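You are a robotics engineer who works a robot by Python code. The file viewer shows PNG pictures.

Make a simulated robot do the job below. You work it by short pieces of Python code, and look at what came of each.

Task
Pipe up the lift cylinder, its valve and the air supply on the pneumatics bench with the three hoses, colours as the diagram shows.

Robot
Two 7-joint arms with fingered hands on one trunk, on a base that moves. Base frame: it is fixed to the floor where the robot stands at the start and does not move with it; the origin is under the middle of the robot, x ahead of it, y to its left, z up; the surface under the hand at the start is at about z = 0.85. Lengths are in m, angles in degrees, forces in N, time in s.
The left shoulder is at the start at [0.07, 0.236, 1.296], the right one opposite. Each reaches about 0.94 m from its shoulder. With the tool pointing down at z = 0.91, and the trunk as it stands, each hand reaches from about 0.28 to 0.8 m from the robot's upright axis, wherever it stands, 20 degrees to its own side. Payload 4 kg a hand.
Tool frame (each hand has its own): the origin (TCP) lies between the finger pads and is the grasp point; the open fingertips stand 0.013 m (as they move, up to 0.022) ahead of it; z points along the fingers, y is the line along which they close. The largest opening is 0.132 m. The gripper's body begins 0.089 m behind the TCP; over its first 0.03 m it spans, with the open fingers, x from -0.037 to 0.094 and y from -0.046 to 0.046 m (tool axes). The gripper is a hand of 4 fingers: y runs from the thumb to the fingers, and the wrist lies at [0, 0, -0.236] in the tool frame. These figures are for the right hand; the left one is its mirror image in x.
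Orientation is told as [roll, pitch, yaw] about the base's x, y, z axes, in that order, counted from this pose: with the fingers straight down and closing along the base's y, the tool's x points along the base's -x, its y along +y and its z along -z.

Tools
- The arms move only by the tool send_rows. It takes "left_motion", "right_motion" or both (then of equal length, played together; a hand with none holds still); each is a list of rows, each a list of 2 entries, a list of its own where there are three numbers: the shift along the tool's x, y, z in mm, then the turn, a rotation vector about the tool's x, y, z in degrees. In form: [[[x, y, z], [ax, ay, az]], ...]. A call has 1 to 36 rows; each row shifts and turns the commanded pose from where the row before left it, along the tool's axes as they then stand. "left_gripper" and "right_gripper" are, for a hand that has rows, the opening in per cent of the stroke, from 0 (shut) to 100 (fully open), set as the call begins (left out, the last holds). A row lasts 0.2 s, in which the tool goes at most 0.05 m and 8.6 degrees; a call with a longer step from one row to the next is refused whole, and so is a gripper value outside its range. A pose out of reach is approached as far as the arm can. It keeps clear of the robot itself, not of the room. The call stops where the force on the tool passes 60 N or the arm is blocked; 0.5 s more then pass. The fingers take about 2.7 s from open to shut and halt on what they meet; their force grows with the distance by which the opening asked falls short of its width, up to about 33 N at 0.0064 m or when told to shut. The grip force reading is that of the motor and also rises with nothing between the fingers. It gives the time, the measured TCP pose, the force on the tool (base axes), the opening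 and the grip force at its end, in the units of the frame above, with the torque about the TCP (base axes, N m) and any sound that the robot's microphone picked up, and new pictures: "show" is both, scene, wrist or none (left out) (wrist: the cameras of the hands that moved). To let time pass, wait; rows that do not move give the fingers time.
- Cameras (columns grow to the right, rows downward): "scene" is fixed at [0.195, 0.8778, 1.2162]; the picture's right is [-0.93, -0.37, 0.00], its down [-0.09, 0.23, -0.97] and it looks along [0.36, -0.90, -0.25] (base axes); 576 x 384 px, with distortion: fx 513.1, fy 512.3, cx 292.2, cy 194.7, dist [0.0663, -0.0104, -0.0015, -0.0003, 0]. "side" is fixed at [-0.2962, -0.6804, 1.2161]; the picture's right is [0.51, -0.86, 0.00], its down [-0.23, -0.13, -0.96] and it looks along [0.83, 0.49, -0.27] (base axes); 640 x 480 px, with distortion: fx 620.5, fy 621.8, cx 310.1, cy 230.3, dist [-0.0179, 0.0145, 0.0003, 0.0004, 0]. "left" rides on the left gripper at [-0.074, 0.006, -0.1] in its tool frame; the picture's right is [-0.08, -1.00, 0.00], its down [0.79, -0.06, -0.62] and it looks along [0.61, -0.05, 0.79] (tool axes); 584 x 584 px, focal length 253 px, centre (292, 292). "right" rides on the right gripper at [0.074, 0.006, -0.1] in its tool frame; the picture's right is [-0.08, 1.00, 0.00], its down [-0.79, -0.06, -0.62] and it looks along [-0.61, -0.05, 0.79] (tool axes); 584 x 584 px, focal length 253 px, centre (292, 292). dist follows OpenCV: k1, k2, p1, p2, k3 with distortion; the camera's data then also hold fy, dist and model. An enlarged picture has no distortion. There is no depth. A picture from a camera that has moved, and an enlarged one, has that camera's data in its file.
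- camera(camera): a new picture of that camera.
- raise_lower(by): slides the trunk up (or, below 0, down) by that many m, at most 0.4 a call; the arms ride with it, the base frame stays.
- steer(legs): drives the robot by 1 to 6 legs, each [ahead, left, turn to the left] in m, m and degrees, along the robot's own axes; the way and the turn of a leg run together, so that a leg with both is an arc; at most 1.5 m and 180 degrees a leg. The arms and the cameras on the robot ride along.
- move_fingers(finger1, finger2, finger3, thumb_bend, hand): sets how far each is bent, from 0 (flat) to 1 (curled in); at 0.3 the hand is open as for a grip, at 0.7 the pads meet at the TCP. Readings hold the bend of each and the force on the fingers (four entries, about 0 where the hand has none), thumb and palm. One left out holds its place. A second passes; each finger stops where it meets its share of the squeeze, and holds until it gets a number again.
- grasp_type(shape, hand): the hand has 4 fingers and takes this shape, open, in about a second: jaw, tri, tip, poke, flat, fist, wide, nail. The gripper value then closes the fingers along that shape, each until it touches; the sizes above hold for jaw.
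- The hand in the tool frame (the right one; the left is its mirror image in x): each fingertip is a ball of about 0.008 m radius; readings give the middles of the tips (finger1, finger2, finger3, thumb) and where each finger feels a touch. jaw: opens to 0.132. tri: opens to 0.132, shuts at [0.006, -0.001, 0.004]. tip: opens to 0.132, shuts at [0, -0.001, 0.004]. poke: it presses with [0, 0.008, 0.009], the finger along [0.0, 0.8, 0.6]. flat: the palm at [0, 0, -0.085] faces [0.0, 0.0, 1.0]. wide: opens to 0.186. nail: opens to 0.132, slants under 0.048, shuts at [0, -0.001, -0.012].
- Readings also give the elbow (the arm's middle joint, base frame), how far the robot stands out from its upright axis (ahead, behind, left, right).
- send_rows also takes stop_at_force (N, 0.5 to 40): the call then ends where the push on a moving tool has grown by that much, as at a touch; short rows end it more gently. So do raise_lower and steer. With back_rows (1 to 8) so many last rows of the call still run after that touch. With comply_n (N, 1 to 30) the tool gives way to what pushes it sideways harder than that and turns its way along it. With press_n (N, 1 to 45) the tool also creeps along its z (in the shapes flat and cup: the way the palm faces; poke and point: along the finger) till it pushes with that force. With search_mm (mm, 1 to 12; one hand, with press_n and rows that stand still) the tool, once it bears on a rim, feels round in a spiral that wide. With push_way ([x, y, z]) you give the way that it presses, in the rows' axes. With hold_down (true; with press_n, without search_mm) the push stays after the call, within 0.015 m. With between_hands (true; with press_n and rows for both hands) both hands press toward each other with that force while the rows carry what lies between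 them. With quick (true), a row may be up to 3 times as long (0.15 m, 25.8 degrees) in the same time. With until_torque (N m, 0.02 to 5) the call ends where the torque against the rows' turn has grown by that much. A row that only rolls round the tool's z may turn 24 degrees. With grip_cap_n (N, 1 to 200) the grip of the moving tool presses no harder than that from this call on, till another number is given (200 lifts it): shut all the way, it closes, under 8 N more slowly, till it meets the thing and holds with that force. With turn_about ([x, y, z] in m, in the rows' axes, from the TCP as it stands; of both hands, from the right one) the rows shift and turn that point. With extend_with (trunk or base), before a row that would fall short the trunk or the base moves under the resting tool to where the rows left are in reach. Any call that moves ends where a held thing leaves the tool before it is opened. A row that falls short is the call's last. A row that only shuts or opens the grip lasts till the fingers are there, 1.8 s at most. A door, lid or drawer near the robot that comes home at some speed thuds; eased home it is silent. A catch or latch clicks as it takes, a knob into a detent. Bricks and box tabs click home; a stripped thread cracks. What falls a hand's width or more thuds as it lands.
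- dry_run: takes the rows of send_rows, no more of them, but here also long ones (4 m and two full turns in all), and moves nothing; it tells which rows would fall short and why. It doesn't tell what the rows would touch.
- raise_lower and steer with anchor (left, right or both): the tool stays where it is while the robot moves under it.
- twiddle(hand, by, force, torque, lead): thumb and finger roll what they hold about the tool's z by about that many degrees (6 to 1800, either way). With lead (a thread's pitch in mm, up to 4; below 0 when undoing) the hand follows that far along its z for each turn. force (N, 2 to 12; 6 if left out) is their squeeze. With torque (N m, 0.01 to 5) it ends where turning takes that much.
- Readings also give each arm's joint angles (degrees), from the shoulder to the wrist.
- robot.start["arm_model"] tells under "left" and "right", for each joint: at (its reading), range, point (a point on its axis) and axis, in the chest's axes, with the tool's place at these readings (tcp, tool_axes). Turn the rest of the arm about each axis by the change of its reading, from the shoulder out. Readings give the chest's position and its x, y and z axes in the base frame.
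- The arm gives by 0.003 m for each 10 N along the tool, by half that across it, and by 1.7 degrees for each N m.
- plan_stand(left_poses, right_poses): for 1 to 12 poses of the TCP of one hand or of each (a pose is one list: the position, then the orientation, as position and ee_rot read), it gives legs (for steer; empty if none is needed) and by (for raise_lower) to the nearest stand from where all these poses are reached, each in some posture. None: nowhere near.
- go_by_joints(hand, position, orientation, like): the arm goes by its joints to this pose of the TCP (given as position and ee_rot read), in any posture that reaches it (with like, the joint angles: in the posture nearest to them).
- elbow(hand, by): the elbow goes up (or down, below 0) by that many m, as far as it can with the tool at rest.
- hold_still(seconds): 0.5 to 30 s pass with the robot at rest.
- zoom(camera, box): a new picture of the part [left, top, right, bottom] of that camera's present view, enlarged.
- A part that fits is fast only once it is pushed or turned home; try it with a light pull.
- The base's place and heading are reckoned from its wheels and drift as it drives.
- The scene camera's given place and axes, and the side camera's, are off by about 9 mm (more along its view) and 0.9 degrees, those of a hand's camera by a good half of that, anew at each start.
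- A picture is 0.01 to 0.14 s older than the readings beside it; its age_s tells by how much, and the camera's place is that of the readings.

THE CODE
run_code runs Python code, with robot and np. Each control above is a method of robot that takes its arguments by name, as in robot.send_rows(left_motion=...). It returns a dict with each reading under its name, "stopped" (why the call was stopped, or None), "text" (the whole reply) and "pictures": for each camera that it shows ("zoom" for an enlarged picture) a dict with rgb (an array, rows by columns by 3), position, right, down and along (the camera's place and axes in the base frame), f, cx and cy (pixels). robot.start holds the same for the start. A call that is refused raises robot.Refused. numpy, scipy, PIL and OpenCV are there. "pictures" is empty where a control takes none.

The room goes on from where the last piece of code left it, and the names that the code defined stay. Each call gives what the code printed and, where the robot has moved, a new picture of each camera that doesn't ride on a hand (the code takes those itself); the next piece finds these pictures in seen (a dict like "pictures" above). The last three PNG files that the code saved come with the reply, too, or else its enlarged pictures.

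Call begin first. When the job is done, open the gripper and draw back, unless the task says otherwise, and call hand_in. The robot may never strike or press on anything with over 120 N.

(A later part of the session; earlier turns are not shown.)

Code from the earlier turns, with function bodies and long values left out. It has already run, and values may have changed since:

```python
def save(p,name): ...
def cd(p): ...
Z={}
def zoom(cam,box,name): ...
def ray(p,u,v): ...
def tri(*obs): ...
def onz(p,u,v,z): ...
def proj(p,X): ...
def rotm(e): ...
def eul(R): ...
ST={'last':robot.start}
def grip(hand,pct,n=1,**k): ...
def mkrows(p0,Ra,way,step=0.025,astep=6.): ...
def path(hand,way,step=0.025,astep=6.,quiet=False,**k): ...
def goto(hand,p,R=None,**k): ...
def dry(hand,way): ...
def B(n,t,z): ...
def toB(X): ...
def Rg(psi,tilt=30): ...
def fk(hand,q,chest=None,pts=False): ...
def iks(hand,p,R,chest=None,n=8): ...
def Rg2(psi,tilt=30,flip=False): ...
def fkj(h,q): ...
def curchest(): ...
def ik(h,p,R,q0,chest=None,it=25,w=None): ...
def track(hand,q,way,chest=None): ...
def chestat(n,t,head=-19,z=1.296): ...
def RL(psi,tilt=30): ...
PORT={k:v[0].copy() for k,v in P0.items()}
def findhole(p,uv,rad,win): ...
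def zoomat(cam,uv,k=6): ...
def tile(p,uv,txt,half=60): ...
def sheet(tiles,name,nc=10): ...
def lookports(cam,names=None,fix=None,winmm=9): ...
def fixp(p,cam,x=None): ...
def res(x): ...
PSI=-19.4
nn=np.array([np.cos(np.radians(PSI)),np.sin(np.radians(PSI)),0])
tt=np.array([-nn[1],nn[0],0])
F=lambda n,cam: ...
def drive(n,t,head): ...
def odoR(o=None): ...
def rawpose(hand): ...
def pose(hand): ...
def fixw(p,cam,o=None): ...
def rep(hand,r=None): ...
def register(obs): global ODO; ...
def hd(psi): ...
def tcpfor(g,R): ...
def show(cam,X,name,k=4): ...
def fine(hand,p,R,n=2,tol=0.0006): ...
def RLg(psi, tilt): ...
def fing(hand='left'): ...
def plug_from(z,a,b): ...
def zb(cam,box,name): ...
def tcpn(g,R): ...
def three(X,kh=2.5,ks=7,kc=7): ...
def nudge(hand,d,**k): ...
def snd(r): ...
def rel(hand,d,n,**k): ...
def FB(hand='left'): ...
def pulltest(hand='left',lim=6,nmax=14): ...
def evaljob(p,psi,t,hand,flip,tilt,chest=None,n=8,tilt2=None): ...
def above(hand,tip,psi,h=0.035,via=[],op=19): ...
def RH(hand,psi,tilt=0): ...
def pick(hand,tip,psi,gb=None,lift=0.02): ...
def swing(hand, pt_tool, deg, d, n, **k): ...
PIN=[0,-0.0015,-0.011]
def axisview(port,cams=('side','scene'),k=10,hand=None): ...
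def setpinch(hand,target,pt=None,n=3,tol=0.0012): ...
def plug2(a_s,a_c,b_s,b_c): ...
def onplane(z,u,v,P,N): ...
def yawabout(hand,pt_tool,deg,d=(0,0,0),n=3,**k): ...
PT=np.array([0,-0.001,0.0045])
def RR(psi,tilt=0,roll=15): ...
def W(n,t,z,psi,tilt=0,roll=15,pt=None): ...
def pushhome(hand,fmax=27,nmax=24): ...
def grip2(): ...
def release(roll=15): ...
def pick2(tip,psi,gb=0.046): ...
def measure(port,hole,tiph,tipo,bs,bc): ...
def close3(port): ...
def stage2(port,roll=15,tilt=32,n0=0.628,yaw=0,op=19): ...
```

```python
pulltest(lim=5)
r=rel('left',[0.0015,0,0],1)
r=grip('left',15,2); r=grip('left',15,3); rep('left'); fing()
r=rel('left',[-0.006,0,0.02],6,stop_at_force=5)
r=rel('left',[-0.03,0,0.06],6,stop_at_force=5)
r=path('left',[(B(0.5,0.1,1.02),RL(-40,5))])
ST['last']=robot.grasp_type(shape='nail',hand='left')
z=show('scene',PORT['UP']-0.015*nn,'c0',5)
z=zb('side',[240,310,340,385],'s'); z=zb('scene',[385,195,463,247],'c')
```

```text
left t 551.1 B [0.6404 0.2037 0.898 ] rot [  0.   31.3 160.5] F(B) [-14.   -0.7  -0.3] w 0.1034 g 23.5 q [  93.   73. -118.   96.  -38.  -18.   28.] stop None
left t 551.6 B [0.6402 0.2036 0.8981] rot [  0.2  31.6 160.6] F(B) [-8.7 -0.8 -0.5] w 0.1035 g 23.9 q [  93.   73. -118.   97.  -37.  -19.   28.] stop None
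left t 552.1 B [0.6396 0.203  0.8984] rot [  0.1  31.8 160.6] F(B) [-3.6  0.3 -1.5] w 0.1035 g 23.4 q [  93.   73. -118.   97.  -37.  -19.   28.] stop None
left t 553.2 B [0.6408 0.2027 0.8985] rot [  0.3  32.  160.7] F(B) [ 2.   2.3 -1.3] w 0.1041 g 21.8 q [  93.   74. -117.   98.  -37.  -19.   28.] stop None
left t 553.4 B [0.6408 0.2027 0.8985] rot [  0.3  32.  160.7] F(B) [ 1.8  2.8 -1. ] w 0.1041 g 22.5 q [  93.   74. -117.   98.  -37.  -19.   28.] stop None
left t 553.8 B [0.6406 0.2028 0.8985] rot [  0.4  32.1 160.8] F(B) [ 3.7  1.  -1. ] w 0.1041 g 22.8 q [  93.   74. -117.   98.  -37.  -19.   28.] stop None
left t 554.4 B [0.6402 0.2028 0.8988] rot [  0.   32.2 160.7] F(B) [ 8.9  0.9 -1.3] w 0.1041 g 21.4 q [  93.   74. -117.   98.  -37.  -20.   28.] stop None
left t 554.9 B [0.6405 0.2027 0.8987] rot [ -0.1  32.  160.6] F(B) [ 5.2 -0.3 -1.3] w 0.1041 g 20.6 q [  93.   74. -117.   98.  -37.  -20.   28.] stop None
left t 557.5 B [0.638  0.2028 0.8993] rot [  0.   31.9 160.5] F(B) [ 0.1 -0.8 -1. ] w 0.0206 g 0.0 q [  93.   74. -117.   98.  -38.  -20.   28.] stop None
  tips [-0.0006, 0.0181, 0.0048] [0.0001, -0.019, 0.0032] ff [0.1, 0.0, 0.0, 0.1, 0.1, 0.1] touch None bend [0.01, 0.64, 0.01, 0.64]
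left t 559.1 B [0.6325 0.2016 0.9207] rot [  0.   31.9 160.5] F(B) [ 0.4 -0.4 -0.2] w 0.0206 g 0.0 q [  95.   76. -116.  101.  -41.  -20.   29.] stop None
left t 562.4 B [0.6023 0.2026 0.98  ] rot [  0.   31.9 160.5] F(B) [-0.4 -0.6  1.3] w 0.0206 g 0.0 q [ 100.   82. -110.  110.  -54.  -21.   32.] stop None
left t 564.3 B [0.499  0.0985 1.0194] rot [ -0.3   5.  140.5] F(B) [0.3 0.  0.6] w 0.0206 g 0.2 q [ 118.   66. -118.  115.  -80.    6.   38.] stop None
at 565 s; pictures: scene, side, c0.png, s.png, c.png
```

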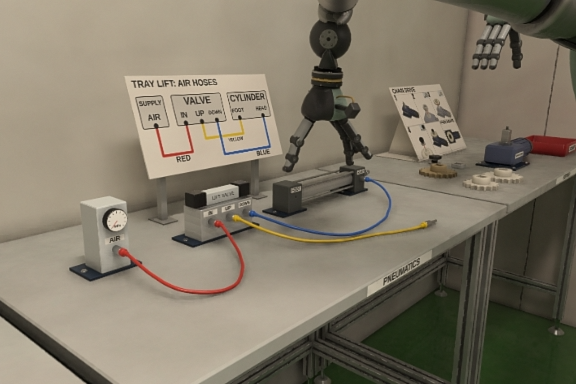

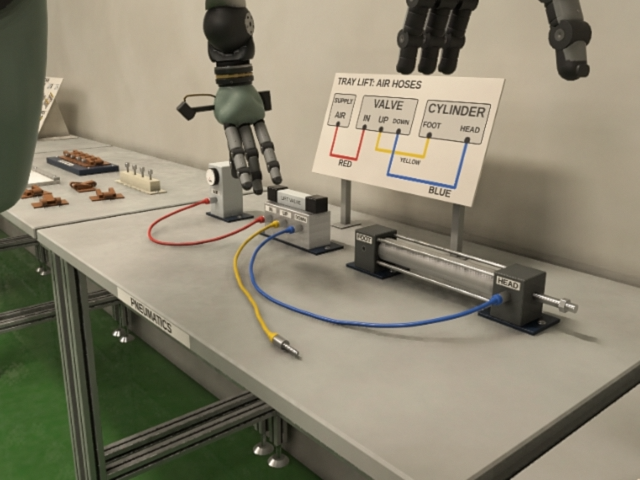

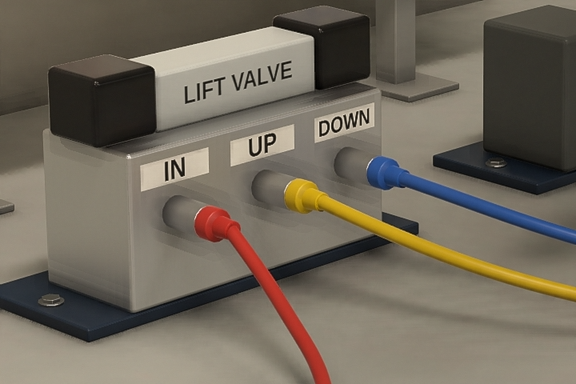

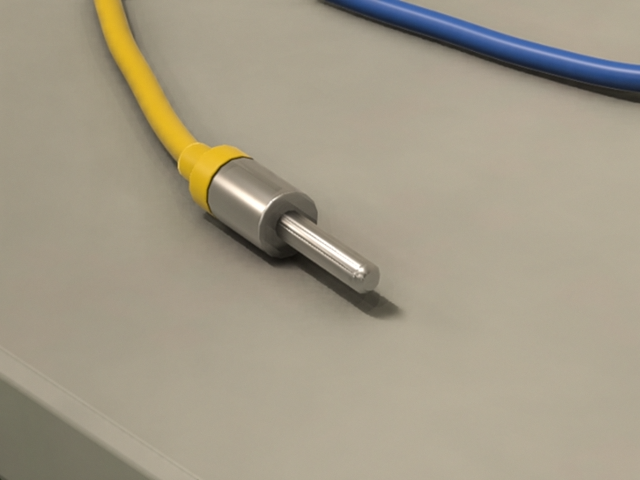

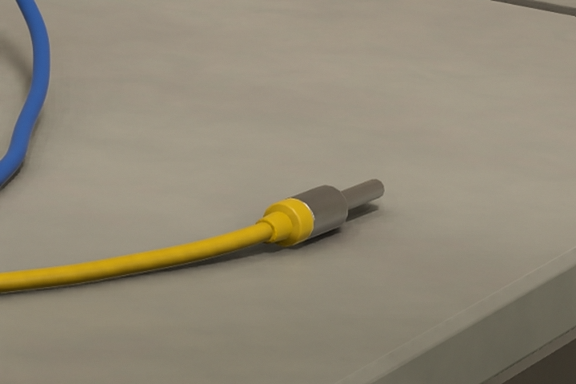

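```python
tip,psi=plug2((364,276),(375,188),(194,160),(268,230))
above('left',tip,psi,h=0.035,via=[(B(0.42,-0.1,0.98),RL(-85,0))],op=18)
```

```text
[ 0.376  -0.1859  0.856 ] [0.0012, 0.0012] [ 0.3809 -0.1236  0.8564] [0.0013, 0.0013] -113.84249698770827
every row is in reach
left t 568.9 B [ 0.3787 -0.144   0.8785] rot [ 0.2  0.  65.9] F(B) [-0.8  0.2  0.5] w 0.024 g 0.0 q [  98.   24. -120.  118.  -63.   -6.    7.] stop None
[282.6022 372.6819] [306.877  149.3404]
at 570 s; pictures: scene, side, h.png
```

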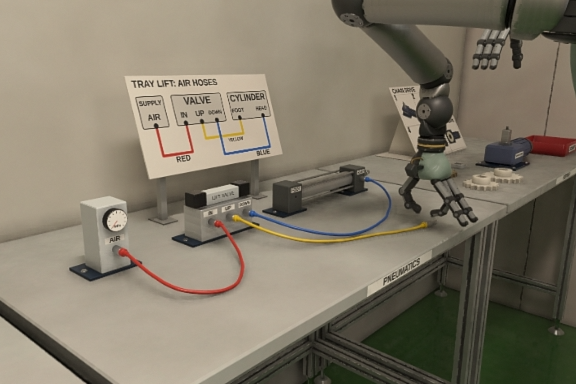

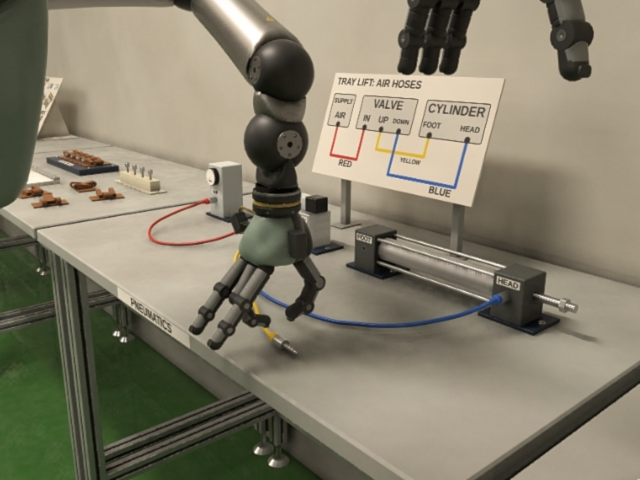

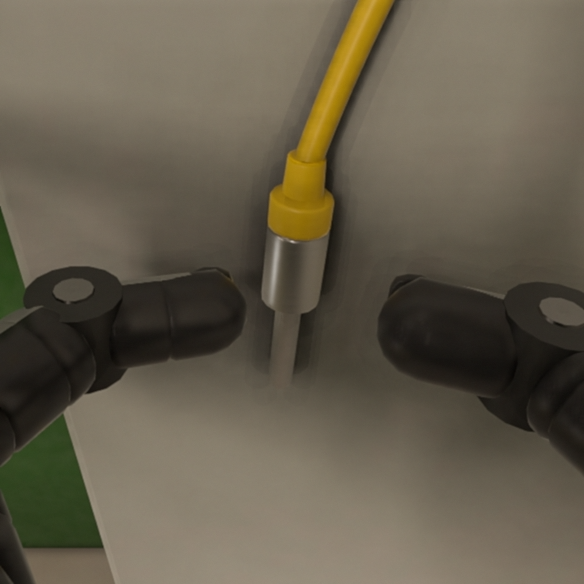

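```python
tip,psi=plug_from(Z['h'],(281,376),(306.5,158)); print(toB(tip),psi)
ok=pick2(tip,psi,0.0465)
Fo=toB(PORT['FOOT'])
way=[W(0.385,-0.135,0.91,psi,0,0),W(0.42,-0.10,0.92,-90,0,0),W(0.49,-0.05,0.92,-55,0,0),W(0.555,-0.02,0.91,-28,0,0),W(0.59,Fo[1],0.895,PSI,0,0)]
print(dry('left',way+[W(0.63,Fo[1],0.895,PSI,0,0),W(0.645,Fo[1],0.895,PSI,32,10,PT)]).split('\n')[0])
if ok:
  for w in way:
    r=path('left',[w],step=0.01,astep=4); fing()
    if r['stopped'] or min(r['left_finger forces'][1],r['left_finger forces'][4])<5: break
axisview('FOOT',('left','side','scene'),8)
```

```text
[ 0.3753 -0.1904  0.857 ] -114.25861877831296
left t 571.4 B [ 0.3782 -0.147   0.8568] rot [-0.4  0.  65.5] F(B) [ 0.3  0.4 -0.2] w 0.024 g 0.0 q [  95.   23. -121.  117.  -62.   -9.    5.] stop None
  tips [-0.0003, 0.0193, -0.0117] [-0.0001, -0.0218, -0.0113] ff [0.0, 0.1, 0.0, 0.0, 0.0, 0.0] touch None bend [0.01, 0.68, 0.02, 0.52]
STOPPED stopped in row 8 (left hand): the force on the tool changed by as much as was asked; the commanded pose now lies on the row's line, as far along as the tool got
left t 573.5 B [ 0.3767 -0.1429  0.8469] rot [ 0.1 -0.5 65.9] F(B) [-0.7 -0.5 -0.2] w 0.0243 g 0.1 q [  94.   23. -122.  116.  -61.  -10.    5.] stop stopped in row 8 (left hand): the force on the tool changed by as much as was asked; the commanded pose now lies on the row's line, as far along as the tool got
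  tips [-0.0003, 0.0193, -0.0117] [-0.0005, -0.0212, -0.012] ff [0.1, 0.0, 0.1, 0.0, 0.2, 0.1] touch None bend [0.01, 0.68, 0.02, 0.52]
left t 574.8 B [ 0.3761 -0.1443  0.8476] rot [-0.  -0.5 65.8] F(B) [-0.7  0.6  5.2] w 0.0238 g 0.2 q [  94.   23. -122.  115.  -61.  -10.    5.] stop None
  tips [-0.0003, 0.0193, -0.0117] [-0.0002, -0.0212, -0.0136] ff [0.0, 3.6, 0.0, 0.1, 2.1, 0.0] touch [None, [0.0015, 0.0157, -0.002], None, [0.0003, -0.0213, -0.0034]] bend [0.01, 0.68, 0.02, 0.52]
left t 576.9 B [ 0.377  -0.1445  0.8468] rot [ 0.1 -0.5 65.9] F(B) [-0.3  0.9  2.1] w 0.0099 g 6.0 q [  94.   23. -122.  115.  -61.  -10.    5.] stop None
  tips [0.0001, 0.0114, -0.0125] [0.0, -0.0163, -0.0134] ff [0.0, 6.3, 0.0, 0.1, 5.6, 0.0] touch [None, [0.0009, 0.0058, -0.009], None, [0.0002, -0.0093, -0.0109]] bend [0.2, 0.73, 0.22, 0.9]
left t 577.6 B [ 0.3775 -0.1432  0.8494] rot [-0.  -0.5 65.9] F(B) [-1.2 -0.5 -0.9] w 0.0095 g 6.2 q [  94.   23. -122.  116.  -62.   -9.    5.] stop None
left t 578.5 B [ 0.3776 -0.1431  0.8496] rot [ 0.1 -0.5 65.9] F(B) [-0.6  0.9  0.5] w 0.0082 g 14.9 q [  94.   23. -122.  116.  -62.   -9.    5.] stop None
  tips [0.0, 0.0107, -0.0103] [0.0008, -0.0146, -0.0138] ff [0.7, 12.4, 0.0, 0.0, 12.6, 0.0] touch [[-0.0236, 0.0707, -0.0007], [-0.0011, 0.0045, -0.0107], None, [0.0004, -0.0082, -0.0124]] bend [0.24, 0.74, 0.26, 0.9]
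  tips [0.0, 0.0107, -0.0103] [0.0008, -0.0146, -0.0138] ff [0.0, 12.9, 0.1, 0.0, 13.4, 0.0] touch [None, [0.0003, 0.0064, -0.0105], None, [-0.0002, -0.0078, -0.0119]] bend [0.03, 0.74, 0.04, 0.9]
left t 580.8 B [ 0.3782 -0.1439  0.867 ] rot [-0.  -0.5 65.9] F(B) [-0.4  1.   0.3] w 0.1008 g 12.8 q [  96.   24. -120.  117.  -63.   -8.    6.] stop None
  tips [0.0, 0.0107, -0.0103] [0.0008, -0.0146, -0.0138] ff [0.0, 12.8, 0.1, 0.0, 13.4, 0.0] touch [None, [0.0006, 0.0058, -0.0108], None, [0.0003, -0.0079, -0.0122]] bend [0.04, 0.74, 0.02, 0.9]
every row is in reach
left t 581.9 B [ 0.381  -0.1346  0.8999] rot [-0.1  0.4 66. ] F(B) [ 0.3  0.1 -0.6] w 0.1008 g 13.2 q [  99.   27. -118.  121.  -65.   -5.    6.] stop None
  tips [0.0, 0.0107, -0.0103] [0.0008, -0.0146, -0.0138] ff [0.0, 12.7, 0.0, 0.0, 13.3, 0.0] touch [None, [0.0002, 0.0061, -0.0109], None, [0.0003, -0.0086, -0.0118]] bend [0.04, 0.74, 0.02, 0.9]
left t 583.7 B [ 0.4198 -0.1006  0.9085] rot [ 0.1  0.1 89.6] F(B) [ 0.1  0.4 -0.5] w 0.1008 g 13.2 q [ 100.   33. -118.  117.  -66.   -2.   21.] stop None
  tips [0.0, 0.0107, -0.0103] [0.0008, -0.0146, -0.0138] ff [0.0, 12.9, 0.0, 0.0, 13.2, 0.0] touch [None, [0.0001, 0.0057, -0.0106], None, [-0.0006, -0.0074, -0.0118]] bend [0.04, 0.74, 0.02, 0.9]
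left t 586.0 B [ 0.4893 -0.0507  0.9092] rot [ -0.2   0.1 125.3] F(B) [ 0.6 -0.2 -0.8] w 0.1007 g 13.3 q [  99.   40. -117.  107.  -68.    1.   40.] stop None
  tips [0.0, 0.0107, -0.0103] [0.0008, -0.0146, -0.0138] ff [0.0, 12.9, 0.0, 0.0, 13.1, 0.0] touch [None, [-0.0002, 0.0058, -0.0108], None, [0.0002, -0.0076, -0.0127]] bend [0.04, 0.74, 0.02, 0.9]
left t 588.0 B [ 0.5566 -0.0201  0.8988] rot [  0.2  -0.4 152.1] F(B) [-0.1 -0.8 -0.2] w 0.1007 g 13.5 q [  96.   39. -115.   91.  -69.    4.   53.] stop None
  tips [0.0, 0.0107, -0.0103] [0.0008, -0.0146, -0.0138] ff [0.0, 12.7, 0.1, 0.0, 13.0, 0.1] touch [None, [0.0001, 0.0058, -0.0109], None, [-0.0003, -0.008, -0.012]] bend [0.04, 0.74, 0.02, 0.9]
left t 589.3 B [ 0.5874 -0.0192  0.8826] rot [ -0.2   0.1 160.4] F(B) [-0.7 -0.2 -0.1] w 0.1007 g 13.2 q [  94.   36. -116.   82.  -67.    6.   57.] stop None
  tips [0.0, 0.0107, -0.0103] [0.0008, -0.0146, -0.0138] ff [0.1, 12.8, 0.1, 0.0, 13.1, 0.0] touch [None, [0.0001, 0.0069, -0.0111], None, [0.0001, -0.0093, -0.0118]] bend [0.04, 0.74, 0.02, 0.9]
at 589 s; pictures: scene, side, h.png, s.png, c.png
```

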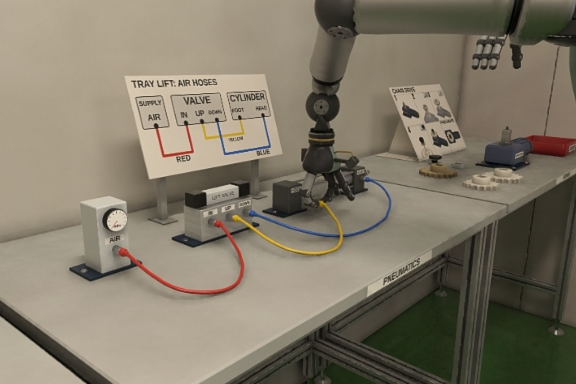

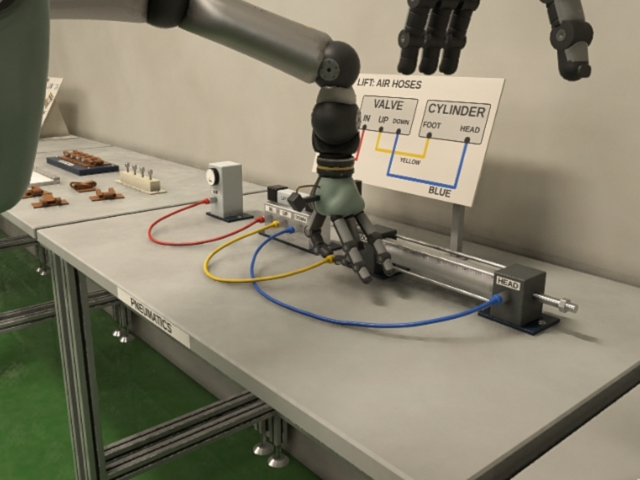

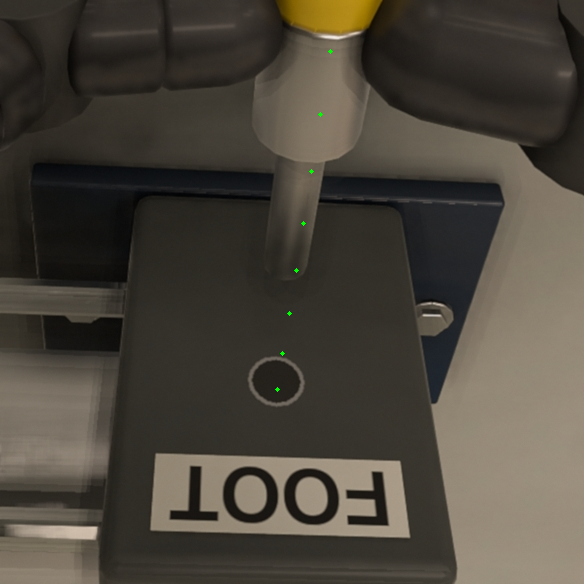

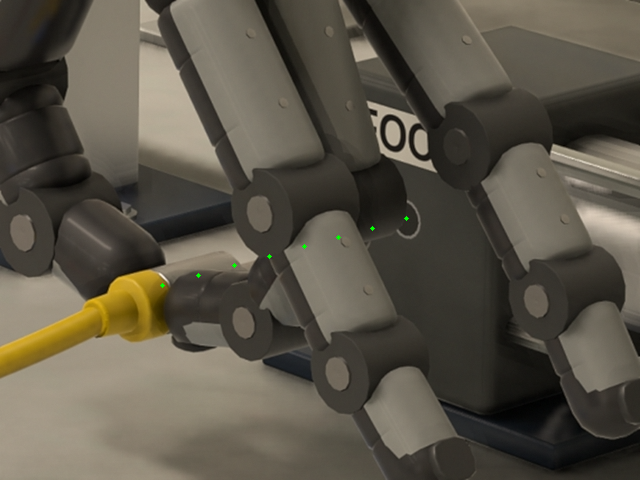

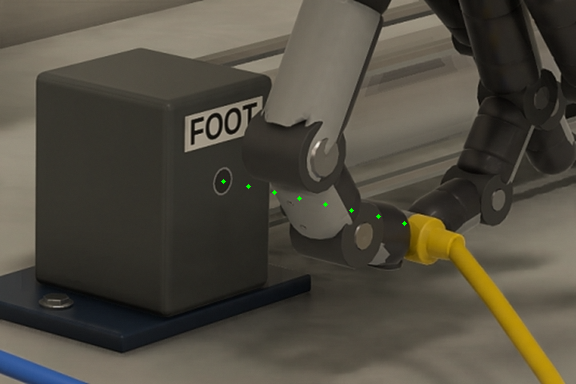

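```python
r=rel('left',[0.014,0.0012,0.0012],4)
close3('FOOT')
```

```text
left t 590.3 B [ 0.603  -0.0198  0.8859] rot [ -0.2   0.  160.4] F(B) [ 0.3 -0.1 -0.5] w 0.1007 g 13.4 q [  94.   34. -116.   78.  -67.    8.   55.] stop None
h [283.9441 344.744 ] [290.7572 298.4177]
c [198.9045 171.1474] [229.772  178.2958]
s [437.1508 210.4682] [395.7972 221.7204]
at 590 s; pictures: scene, side, h.png, c.png, s.png
```

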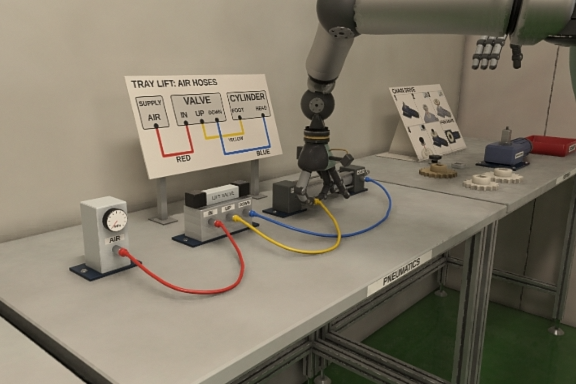

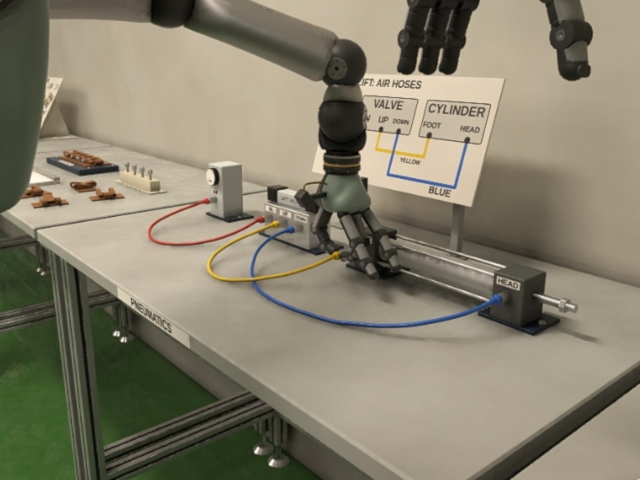

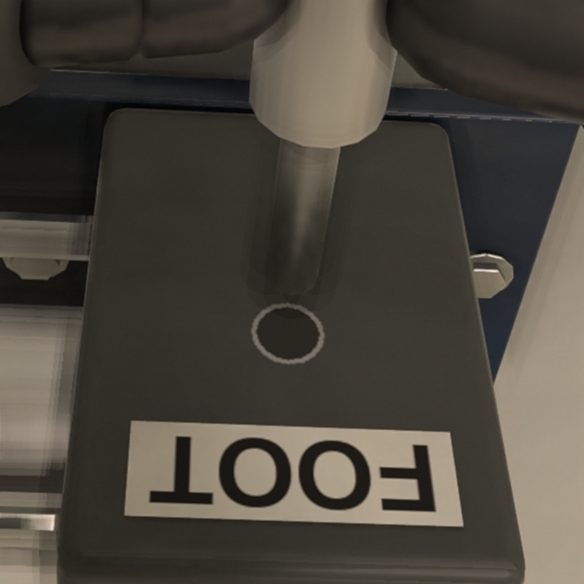

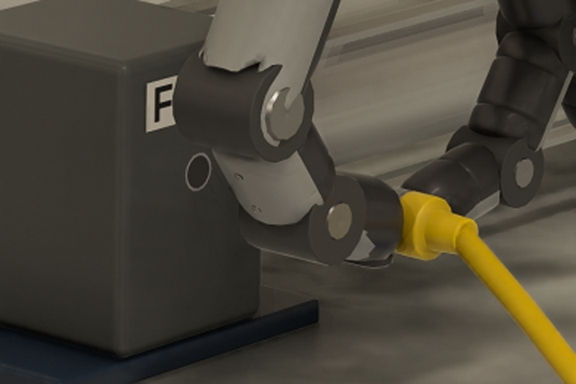

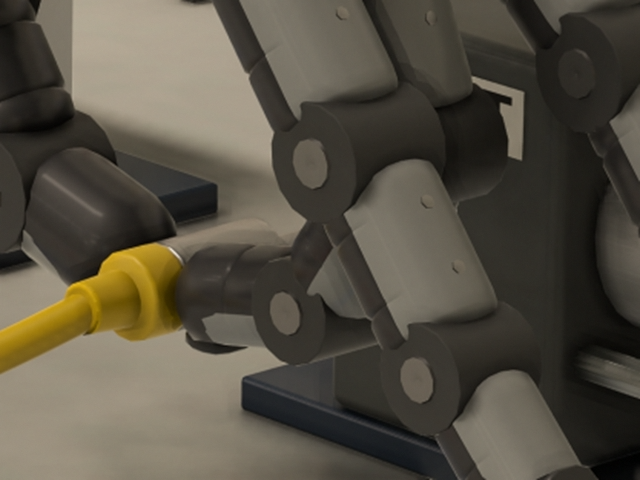

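```python
Xh=onplane(Z['h'],288,333,PORT['FOOT'],nn); off=PORT['FOOT']-Xh; print('off',toB(off))
zh=dict(Z['h']); zh['position']=zh['position']+off
Xb,e=tri((Z['s'],82,306),(Z['c'],468,235)); print('boot',toB(Xb),e)
o,d=ray(zh,294,266)
for L in [0.0615,0.0625,0.0645]:
    b=d@(o-Xb); s_=-b+np.sqrt(b*b-((o-Xb)@(o-Xb)-L*L)); print(L,toB(o+s_*d))
# sleeve's front rim in the hand picture, as a second clue
p,R=pose('left'); print('pinch',toB(p+R@PIN))
Xs=onplane(Z['s'],272,245,B(0,-0.0165,0),tt); print('shoulder approx',toB(Xs))
axisview('FOOT',('side',),11)
```

```text
off [ 0.     -0.0005  0.0017]
boot [ 0.5844 -0.0167  0.8948] [0.0006, 0.0006]
0.0615 [ 0.6459 -0.0167  0.8955]
0.0625 [ 0.6469 -0.0166  0.8947]
0.0645 [ 0.6489 -0.0163  0.8931]
pinch [ 0.603  -0.0183  0.8969]
shoulder approx [ 0.6238 -0.0165  0.8967]
at 590 s; pictures: s.png
```

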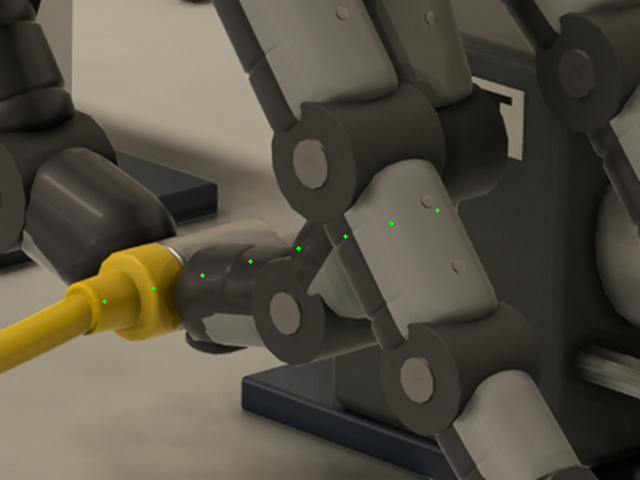

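```python
r=rel('left',[0.022,0.0004,0],14,stop_at_force=3.5); fing()
p,R=pose('left'); print(toB(p+R@PIN),[toB(p+R@np.array(f)) for f in r['left_fingertips']])
axisview('FOOT',('left','side','scene'),9)
```

```text
left t 593.9 B [ 0.6223 -0.0177  0.8859] rot [ -0.2   0.1 160.4] F(B) [-0.4  0.7  0.7] w 0.1005 g 12.6 q [  94.   32. -117.   72.  -67.   10.   52.] stop stopped in row 14 (left hand): the force on the tool changed by as much as was asked; the commanded pose now lies on the row's line, as far along as the tool got
  tips [0.0, 0.0107, -0.0103] [-0.0001, -0.014, -0.0132] ff [0.0, 12.8, 0.0, 0.0, 12.9, 0.1] touch [None, [0.0006, 0.0065, -0.0116], None, [0.0001, -0.0078, -0.0118]] bend [0.04, 0.74, 0.02, 0.9]
[ 0.6223 -0.0162  0.8969] [array([ 0.5988, -0.1168,  0.8948]), array([ 0.6222, -0.0284,  0.8962]), array([ 0.6456, -0.1199,  0.8977]), array([ 0.6222, -0.0037,  0.8991])]
at 594 s; pictures: scene, side, h.png, s.png, c.png
```

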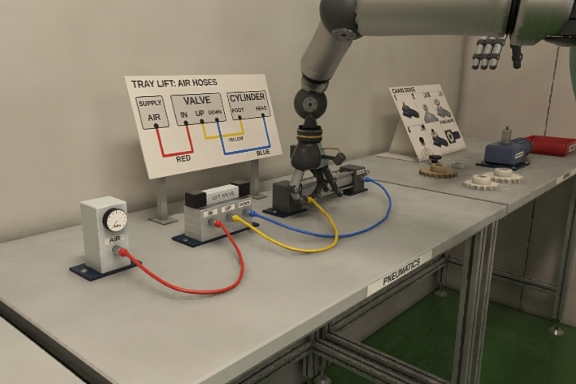

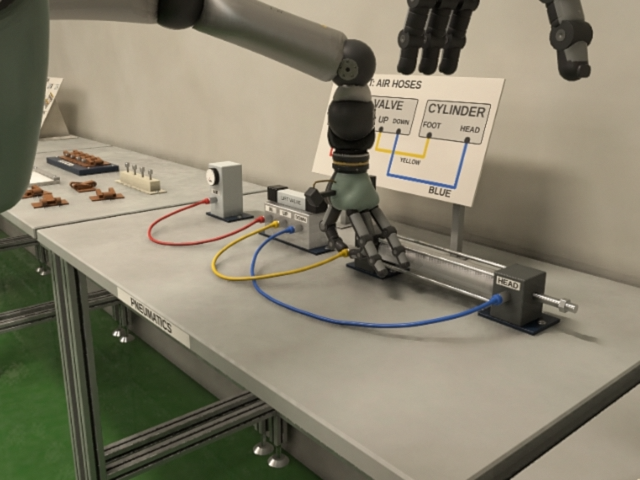

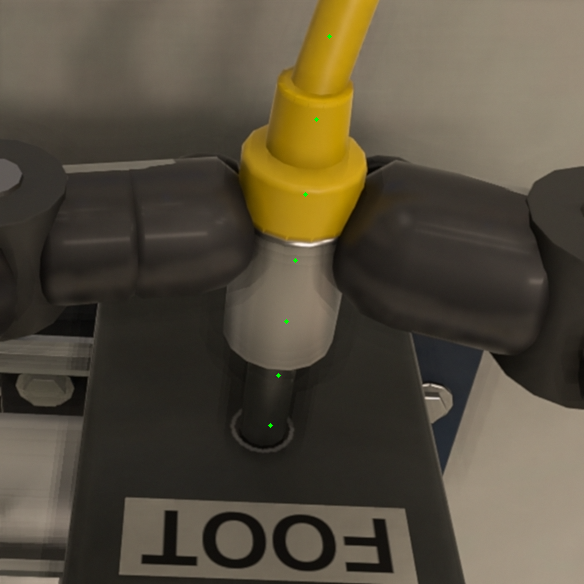

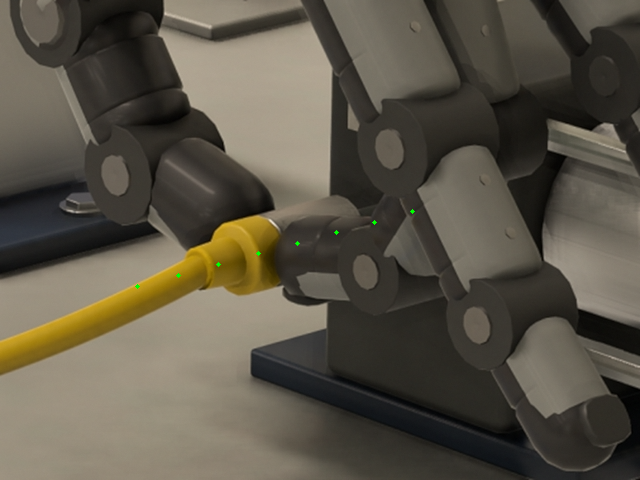

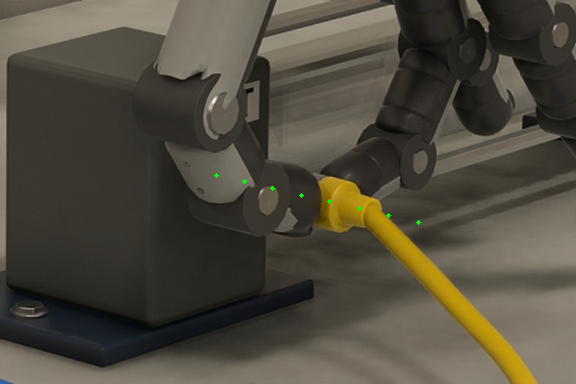

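```python
for i in range(5):
    r=rel('left',[0.002,0,-0.0002],2,stop_at_force=8); fing()
    p,R=pose('left')
    if r['stopped'] or -FB()[0]>9 or toB(p+R@PIN)[0]>0.626 or r['left_finger forces'][2]>0.8: break
r=rel('left',[-0.002,0,0],1)
r=grip('left',17,2); r=grip('left',17,3); rep('left'); fing()
r=rel('left',[-0.004,0,0.025],6,stop_at_force=5); fing()
r=rel('left',[-0.02,0,0.035],4)
stage2('FOOT',roll=12,n0=0.627,op=18)
```

```text
left t 594.6 B [ 0.6241 -0.0173  0.8849] rot [ -0.3   0.1 160.4] F(B) [-3.9 -0.1  0.6] w 0.1005 g 12.9 q [  94.   31. -117.   71.  -68.   10.   52.] stop None
  tips [0.0, 0.0107, -0.0103] [-0.0001, -0.014, -0.0132] ff [0.0, 12.7, 0.0, 0.1, 12.8, 0.1] touch [None, [0.0, 0.0061, -0.0107], None, [0.0003, -0.0086, -0.0124]] bend [0.04, 0.74, 0.02, 0.9]
left t 595.4 B [ 0.6263 -0.0196  0.8851] rot [ -0.3   0.1 160.5] F(B) [-4.3 -0.   0.4] w 0.1005 g 13.0 q [  94.   31. -117.   70.  -67.   11.   51.] stop None
  tips [0.0, 0.0095, -0.0107] [-0.0001, -0.014, -0.0132] ff [0.0, 12.5, 0.0, 0.0, 13.0, 0.1] touch [None, [0.0001, 0.0056, -0.0108], None, [-0.0007, -0.0078, -0.0126]] bend [0.04, 0.74, 0.02, 0.9]
left t 596.5 B [ 0.624  -0.0194  0.8843] rot [ -0.2   0.1 160.4] F(B) [ 3.2 -0.1 -0.1] w 0.1005 g 13.3 q [  94.   31. -117.   71.  -67.   10.   52.] stop None
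left t 599.2 B [ 0.6236 -0.0189  0.8857] rot [ -0.2   0.1 160.4] F(B) [-0.7 -0.5  0.9] w 0.023 g 0.0 q [  94.   31. -116.   71.  -68.   10.   52.] stop None
  tips [-0.0004, 0.0199, -0.0109] [-0.0004, -0.0208, -0.0121] ff [0.0, 0.0, 0.0, 0.0, 0.0, 0.1] touch None bend [0.03, 0.68, 0.02, 0.52]
left t 601.2 B [ 0.6188 -0.0188  0.9117] rot [ -0.2   0.1 160.4] F(B) [-0.5  0.   0.1] w 0.0227 g 0.0 q [  96.   32. -115.   74.  -70.   11.   53.] stop None
  tips [-0.0004, 0.0199, -0.0109] [-0.0004, -0.0208, -0.0121] ff [0.0, 0.0, 0.0, 0.0, 0.0, 0.1] touch None bend [0.03, 0.68, 0.02, 0.52]
left t 602.4 B [ 0.6004 -0.0196  0.9462] rot [ -0.2   0.2 160.4] F(B) [-0.7 -0.5  0.4] w 0.0227 g 0.0 q [ 100.   36. -115.   82.  -73.   10.   56.] stop None
left t 604.1 B [ 0.5831 -0.0049  0.9685] rot [ 13.9  31.  168. ] F(B) [0.6 0.  0. ] w 0.0227 g 0.1 q [  99.   62. -113.  119.  -50.  -28.   62.] stop None
  tips [-0.0001, 0.0191, 0.0058] [-0.0006, -0.0226, 0.0032] ff [0.0, 0.0, 0.1, 0.0, 0.0, 0.0] touch None bend [0.01, 0.63, 0.01, 0.62]
[[-0.0223, 0.1025, -0.0118], [-0.0001, 0.0191, 0.0058], [0.0238, 0.1021, -0.0121], [-0.0006, -0.0226, 0.0032]]
left t 611.4 B [ 0.6158 -0.01    0.9285] rot [ 14.3  31.1 168.2] F(B) [ 0.  -0.1  0.2] w 0.0235 g 0.0 q [  95.   58. -116.  110.  -42.  -26.   57.] stop None
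left t 612.5 B [ 0.6203 -0.012   0.9211] rot [ 14.4  31.2 168.3] F(B) [-0.2 -0.9  0.5] w 0.0235 g 0.1 q [  94.   57. -116.  109.  -40.  -26.   57.] stop None
pinch [ 0.6227 -0.0118  0.9171]
left t 614.4 B [ 0.6215 -0.0161  0.9007] rot [ 14.3  31.1 168.3] F(B) [-0.9  0.  -0.6] w 0.0235 g 0.1 q [  92.   56. -116.  107.  -37.  -27.   55.] stop None
  tips [-0.0001, 0.0191, 0.0058] [-0.0006, -0.0226, 0.0032] ff [0.0, 0.0, 0.0, 0.0, 0.0, 0.0] touch None bend [0.01, 0.63, 0.01, 0.62]
left t 615.1 B [ 0.6249 -0.018   0.8986] rot [ 14.3  31.1 168.3] F(B) [-0.   1.3  0.1] w 0.0235 g 0.0 q [  91.   55. -116.  106.  -37.  -27.   55.] stop None
pinch [ 0.6273 -0.0178  0.8946]
  tips [-0.0001, 0.0191, 0.0058] [-0.0006, -0.0226, 0.0032] ff [0.0, 0.0, 0.0, 0.0, 0.1, 0.0] touch None bend [0.01, 0.63, 0.01, 0.62]
at 615 s; pictures: scene, side, h.png, s.png, c.png
```

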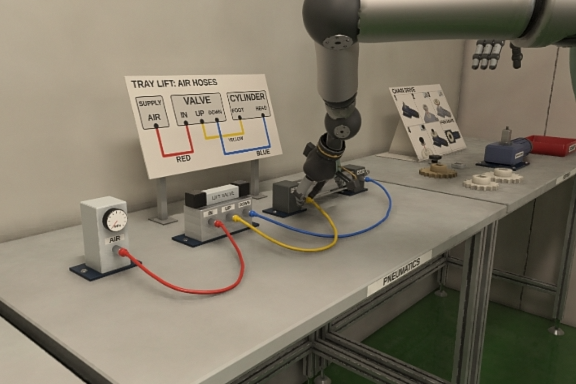

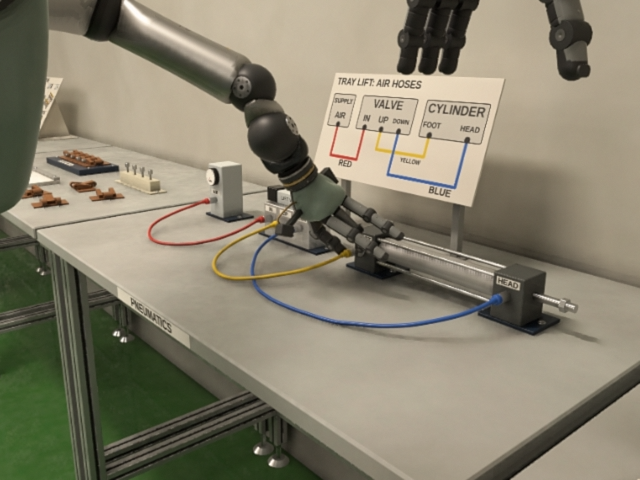

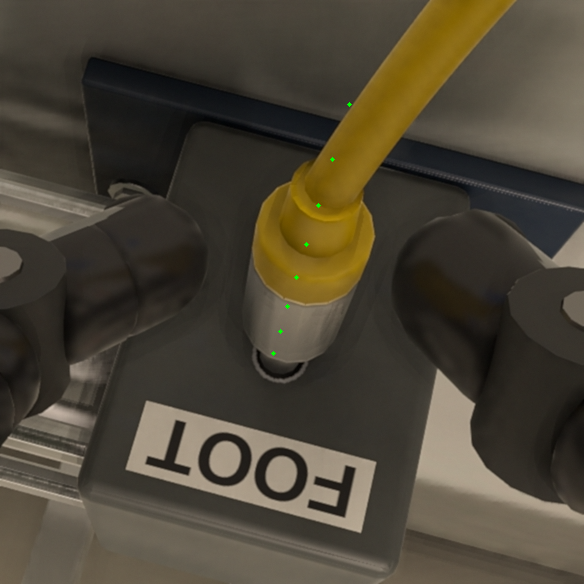

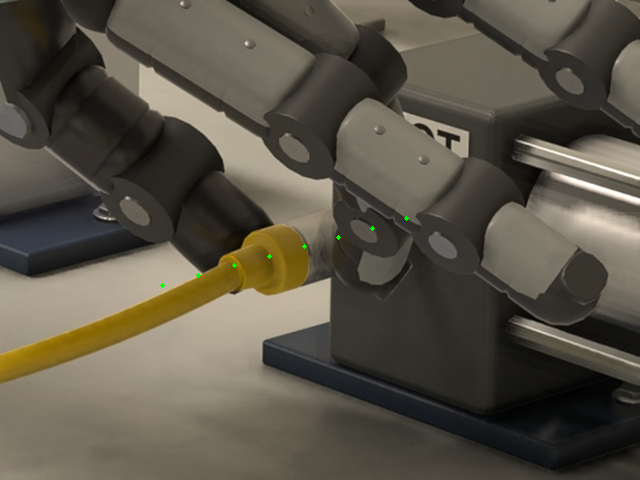

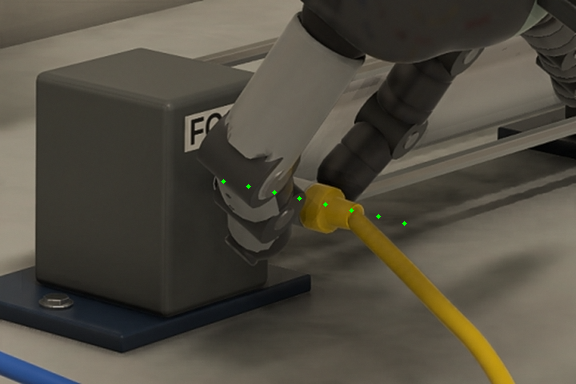

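```python
r=rel('left',[-0.0015,0.001,0.0],1)
if grip2(): sn=pushhome('left')
axisview('FOOT',('left','side','scene'),8)
```

```text
left t 615.6 B [ 0.6233 -0.0164  0.8997] rot [ 14.3  31.2 168.3] F(B) [ 0.9 -0.6 -0.1] w 0.0235 g 0.0 q [  91.   56. -116.  106.  -37.  -27.   55.] stop None
left t 618.2 B [ 0.6237 -0.0168  0.8991] rot [ 14.3  31.2 168.3] F(B) [ 0.4 -1.   0.1] w 0.0093 g 7.9 q [  91.   56. -116.  106.  -37.  -27.   55.] stop None
  tips [-0.0003, 0.0119, 0.0053] [0.0002, -0.0148, 0.0029] ff [0.1, 7.1, 0.1, 0.0, 6.4, 0.0] touch [None, [0.0006, 0.0068, 0.0063], None, [-0.0011, -0.0078, 0.0036]] bend [0.22, 0.68, 0.26, 0.66]
left t 619.3 B [ 0.6236 -0.0168  0.8993] rot [ 14.4  31.3 168.2] F(B) [ 0.9 -1.2  0.4] w 0.0085 g 9.8 q [  91.   56. -116.  106.  -37.  -27.   55.] stop None
  tips [0.0004, 0.011, 0.0047] [0.0005, -0.0139, 0.0019] ff [0.0, 10.3, 0.0, 0.1, 9.4, 0.0] touch [None, [0.0004, 0.0055, 0.0062], None, [-0.0011, -0.0082, 0.0047]] bend [0.28, 0.68, 0.28, 0.66]
left t 620.8 B [ 0.6237 -0.0167  0.8992] rot [ 14.4  31.3 168.2] F(B) [0.8 0.8 0.3] w 0.1061 g 10.0 q [  91.   56. -116.  106.  -37.  -27.   55.] stop None
  tips [0.0004, 0.011, 0.0047] [0.0005, -0.0139, 0.0019] ff [0.0, 10.3, 0.0, 0.1, 9.4, 0.0] touch [None, [0.0002, 0.006, 0.0058], None, [-0.0013, -0.0079, 0.0037]] bend [0.01, 0.68, 0.0, 0.66]
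at 621 s; pictures: scene, side, h.png, s.png, c.png
```

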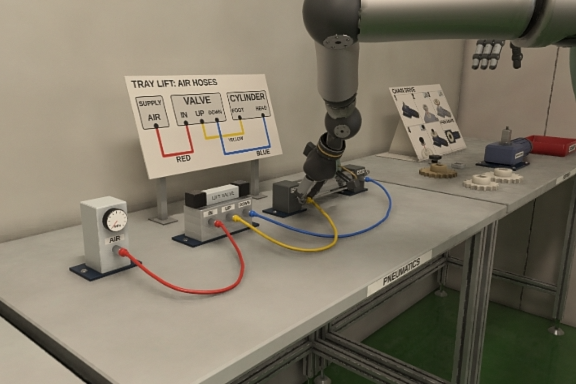

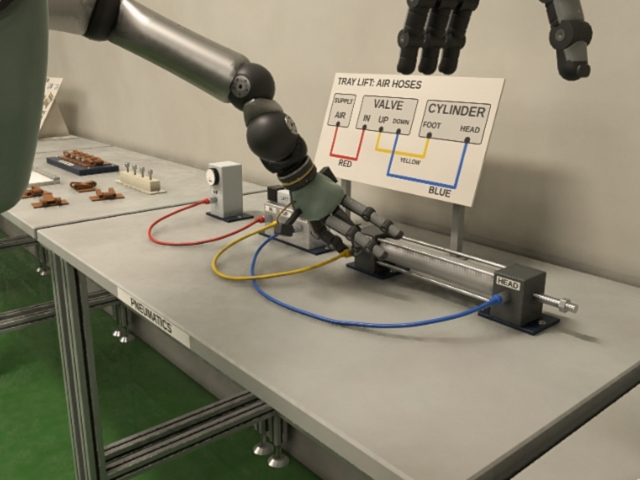

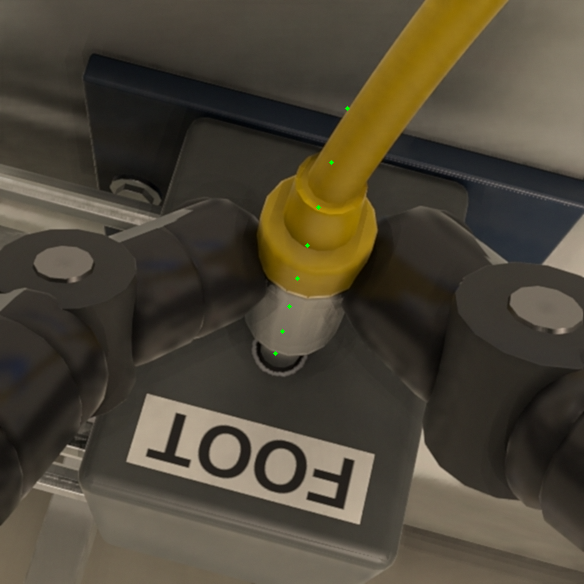

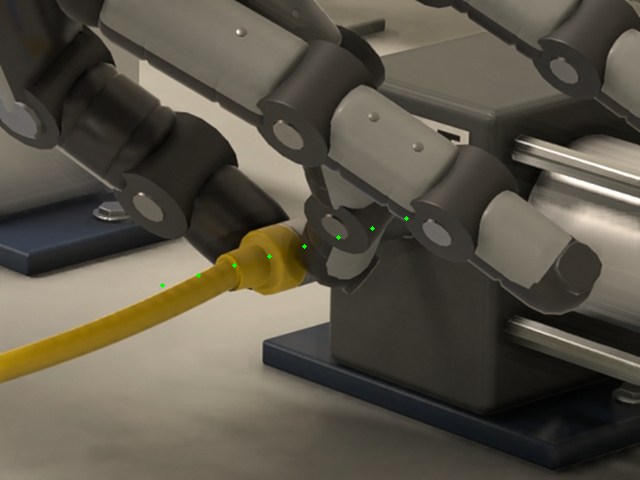

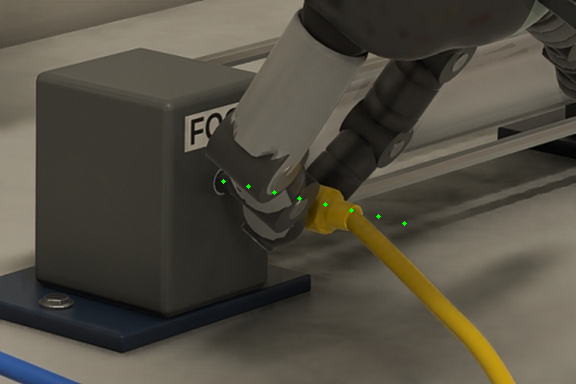

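```python
r=grip('left',17,2); r=grip('left',17,3); rep('left'); fing()
r=rel('left',[0.0015,-0.0003,-0.0018],2)
if grip2(): sn=pushhome('left')
axisview('FOOT',('left','side','scene'),8)
```

```text
left t 622.9 B [ 0.6236 -0.0166  0.8991] rot [ 14.2  31.1 168.3] F(B) [ 0.3 -0.1 -0.5] w 0.0236 g 0.0 q [  91.   56. -116.  106.  -37.  -27.   55.] stop None
  tips [-0.0002, 0.019, 0.0053] [0.0004, -0.02, 0.0032] ff [0.1, 0.0, 0.1, 0.0, 0.0, 0.1] touch None bend [0.01, 0.63, 0.01, 0.62]
left t 623.6 B [ 0.626  -0.0174  0.898 ] rot [ 14.3  31.1 168.3] F(B) [0.2 1.1 0.5] w 0.0236 g 0.1 q [  91.   55. -116.  106.  -37.  -27.   55.] stop None
left t 626.3 B [ 0.626  -0.0175  0.898 ] rot [ 14.2  31.2 168.3] F(B) [ 0.2 -0.2  0.7] w 0.0099 g 8.3 q [  91.   55. -116.  106.  -37.  -27.   55.] stop None
  tips [-0.0002, 0.0116, 0.0058] [0.0002, -0.015, 0.0033] ff [0.1, 7.1, 0.1, 0.0, 6.3, 0.0] touch [None, [0.0, 0.006, 0.0057], None, [-0.0001, -0.0079, 0.0033]] bend [0.24, 0.68, 0.24, 0.66]
left t 627.2 B [ 0.6262 -0.0174  0.8979] rot [ 14.3  31.2 168.2] F(B) [ 1.1 -1.  -0.2] w 0.0097 g 23.1 q [  91.   55. -116.  106.  -37.  -27.   55.] stop None
  tips [-0.0002, 0.0116, 0.0058] [0.0001, -0.0138, 0.0033] ff [0.0, 20.1, 0.0, 0.0, 19.8, 0.0] touch [None, [0.0008, 0.0058, 0.0042], None, [-0.0001, -0.0078, 0.0031]] bend [0.26, 0.69, 0.26, 0.66]
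left t 628.8 B [ 0.6261 -0.0175  0.8979] rot [ 14.3  31.2 168.2] F(B) [ 1.4 -1.  -0.4] w 0.1055 g 20.0 q [  91.   55. -116.  106.  -37.  -27.   55.] stop None
  tips [-0.0002, 0.0116, 0.0058] [0.0001, -0.0138, 0.0033] ff [0.0, 20.3, 0.0, 0.0, 19.7, 0.1] touch [None, [0.0, 0.006, 0.0046], None, [0.0005, -0.0082, 0.0026]] bend [0.01, 0.69, 0.0, 0.66]
left t 629.5 B [ 0.6268 -0.0168  0.8986] rot [ 14.2  31.1 168.1] F(B) [-1.9 -1.3 -0.4] w 0.1052 g 20.2 q [  91.   55. -116.  106.  -37.  -27.   55.] stop None
left t 630.6 B [ 0.629  -0.0169  0.8995] rot [ 13.7  31.1 167.7] F(B) [-1.8 -0.3 -0.7] w 0.1052 g 20.1 q [  91.   55. -116.  105.  -37.  -27.   55.] stop None
left t 631.8 B [ 0.6297 -0.0171  0.8977] rot [ 13.8  31.  167.6] F(B) [-3.2 -0.5  0.7] w 0.1051 g 21.5 q [  92.   54. -118.  105.  -37.  -26.   55.] stop None
left t 632.4 B [ 0.6299 -0.0169  0.898 ] rot [ 13.8  31.  167.6] F(B) [-6.  -0.  -0.2] w 0.1051 g 21.0 q [  93.   54. -118.  105.  -37.  -26.   55.] stop None
left t 633.0 B [ 0.6304 -0.0171  0.899 ] rot [ 13.7  30.9 167.6] F(B) [-7.4 -0.7  0.7] w 0.1051 g 20.4 q [  93.   54. -118.  104.  -37.  -26.   55.] stop None
left t 633.7 B [ 0.6317 -0.0163  0.8978] rot [ 13.7  30.8 167.5] F(B) [-11.   -0.6  -0.2] w 0.105 g 21.8 q [  92.   54. -118.  104.  -37.  -25.   55.] stop None
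left t 634.4 B [ 0.6334 -0.0162  0.8971] rot [ 13.8  30.7 167.4] F(B) [-13.6  -1.    0.2] w 0.105 g 22.4 q [  92.   54. -118.  104.  -37.  -25.   55.] stop None
left t 635.0 B [ 0.6335 -0.0166  0.8973] rot [ 13.7  30.6 167.4] F(B) [-15.5  -1.4  -0.2] w 0.105 g 22.6 q [  92.   54. -118.  103.  -37.  -25.   55.] stop None
left t 635.7 B [ 0.6368 -0.017   0.898 ] rot [ 13.7  30.7 167.5] F(B) [-11.2  -0.1   0.6] w 0.105 g 23.0 q [  92.   53. -118.  103.  -37.  -24.   55.] stop None
left t 636.6 B [ 0.6386 -0.0172  0.8987] rot [ 13.7  30.7 167.5] F(B) [-11.4  -1.4   0.7] w 0.105 g 22.2 q [  92.   53. -117.  103.  -37.  -24.   55.] stop None
left t 637.3 B [ 0.6396 -0.0165  0.8986] rot [ 13.7  30.7 167.5] F(B) [-12.2  -0.6  -0.4] w 0.105 g 22.2 q [  92.   53. -117.  102.  -37.  -24.   55.] stop None
left t 638.1 B [ 0.6434 -0.0177  0.8985] rot [ 13.7  30.7 167.5] F(B) [-12.2  -1.   -0.5] w 0.105 g 22.6 q [  92.   53. -117.  102.  -37.  -24.   54.] stop None
  >> heard: snap
left t 638.7 B [ 0.6437 -0.0177  0.8982] rot [ 13.7  30.7 167.4] F(B) [-16.5   0.4  -0.2] w 0.105 g 22.5 q [  92.   53. -117.  101.  -37.  -24.   54.] stop None
  tips [-0.0002, 0.0116, 0.0058] [0.0007, -0.0139, 0.0021] ff [0.1, 23.2, 0.1, 0.0, 22.3, 0.1] touch [None, [-0.0003, 0.007, 0.0048], None, [0.0002, -0.0069, 0.0031]] bend [0.01, 0.68, 0.0, 0.66]
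snapped True
at 639 s; pictures: scene, side, h.png, s.png, c.png
```

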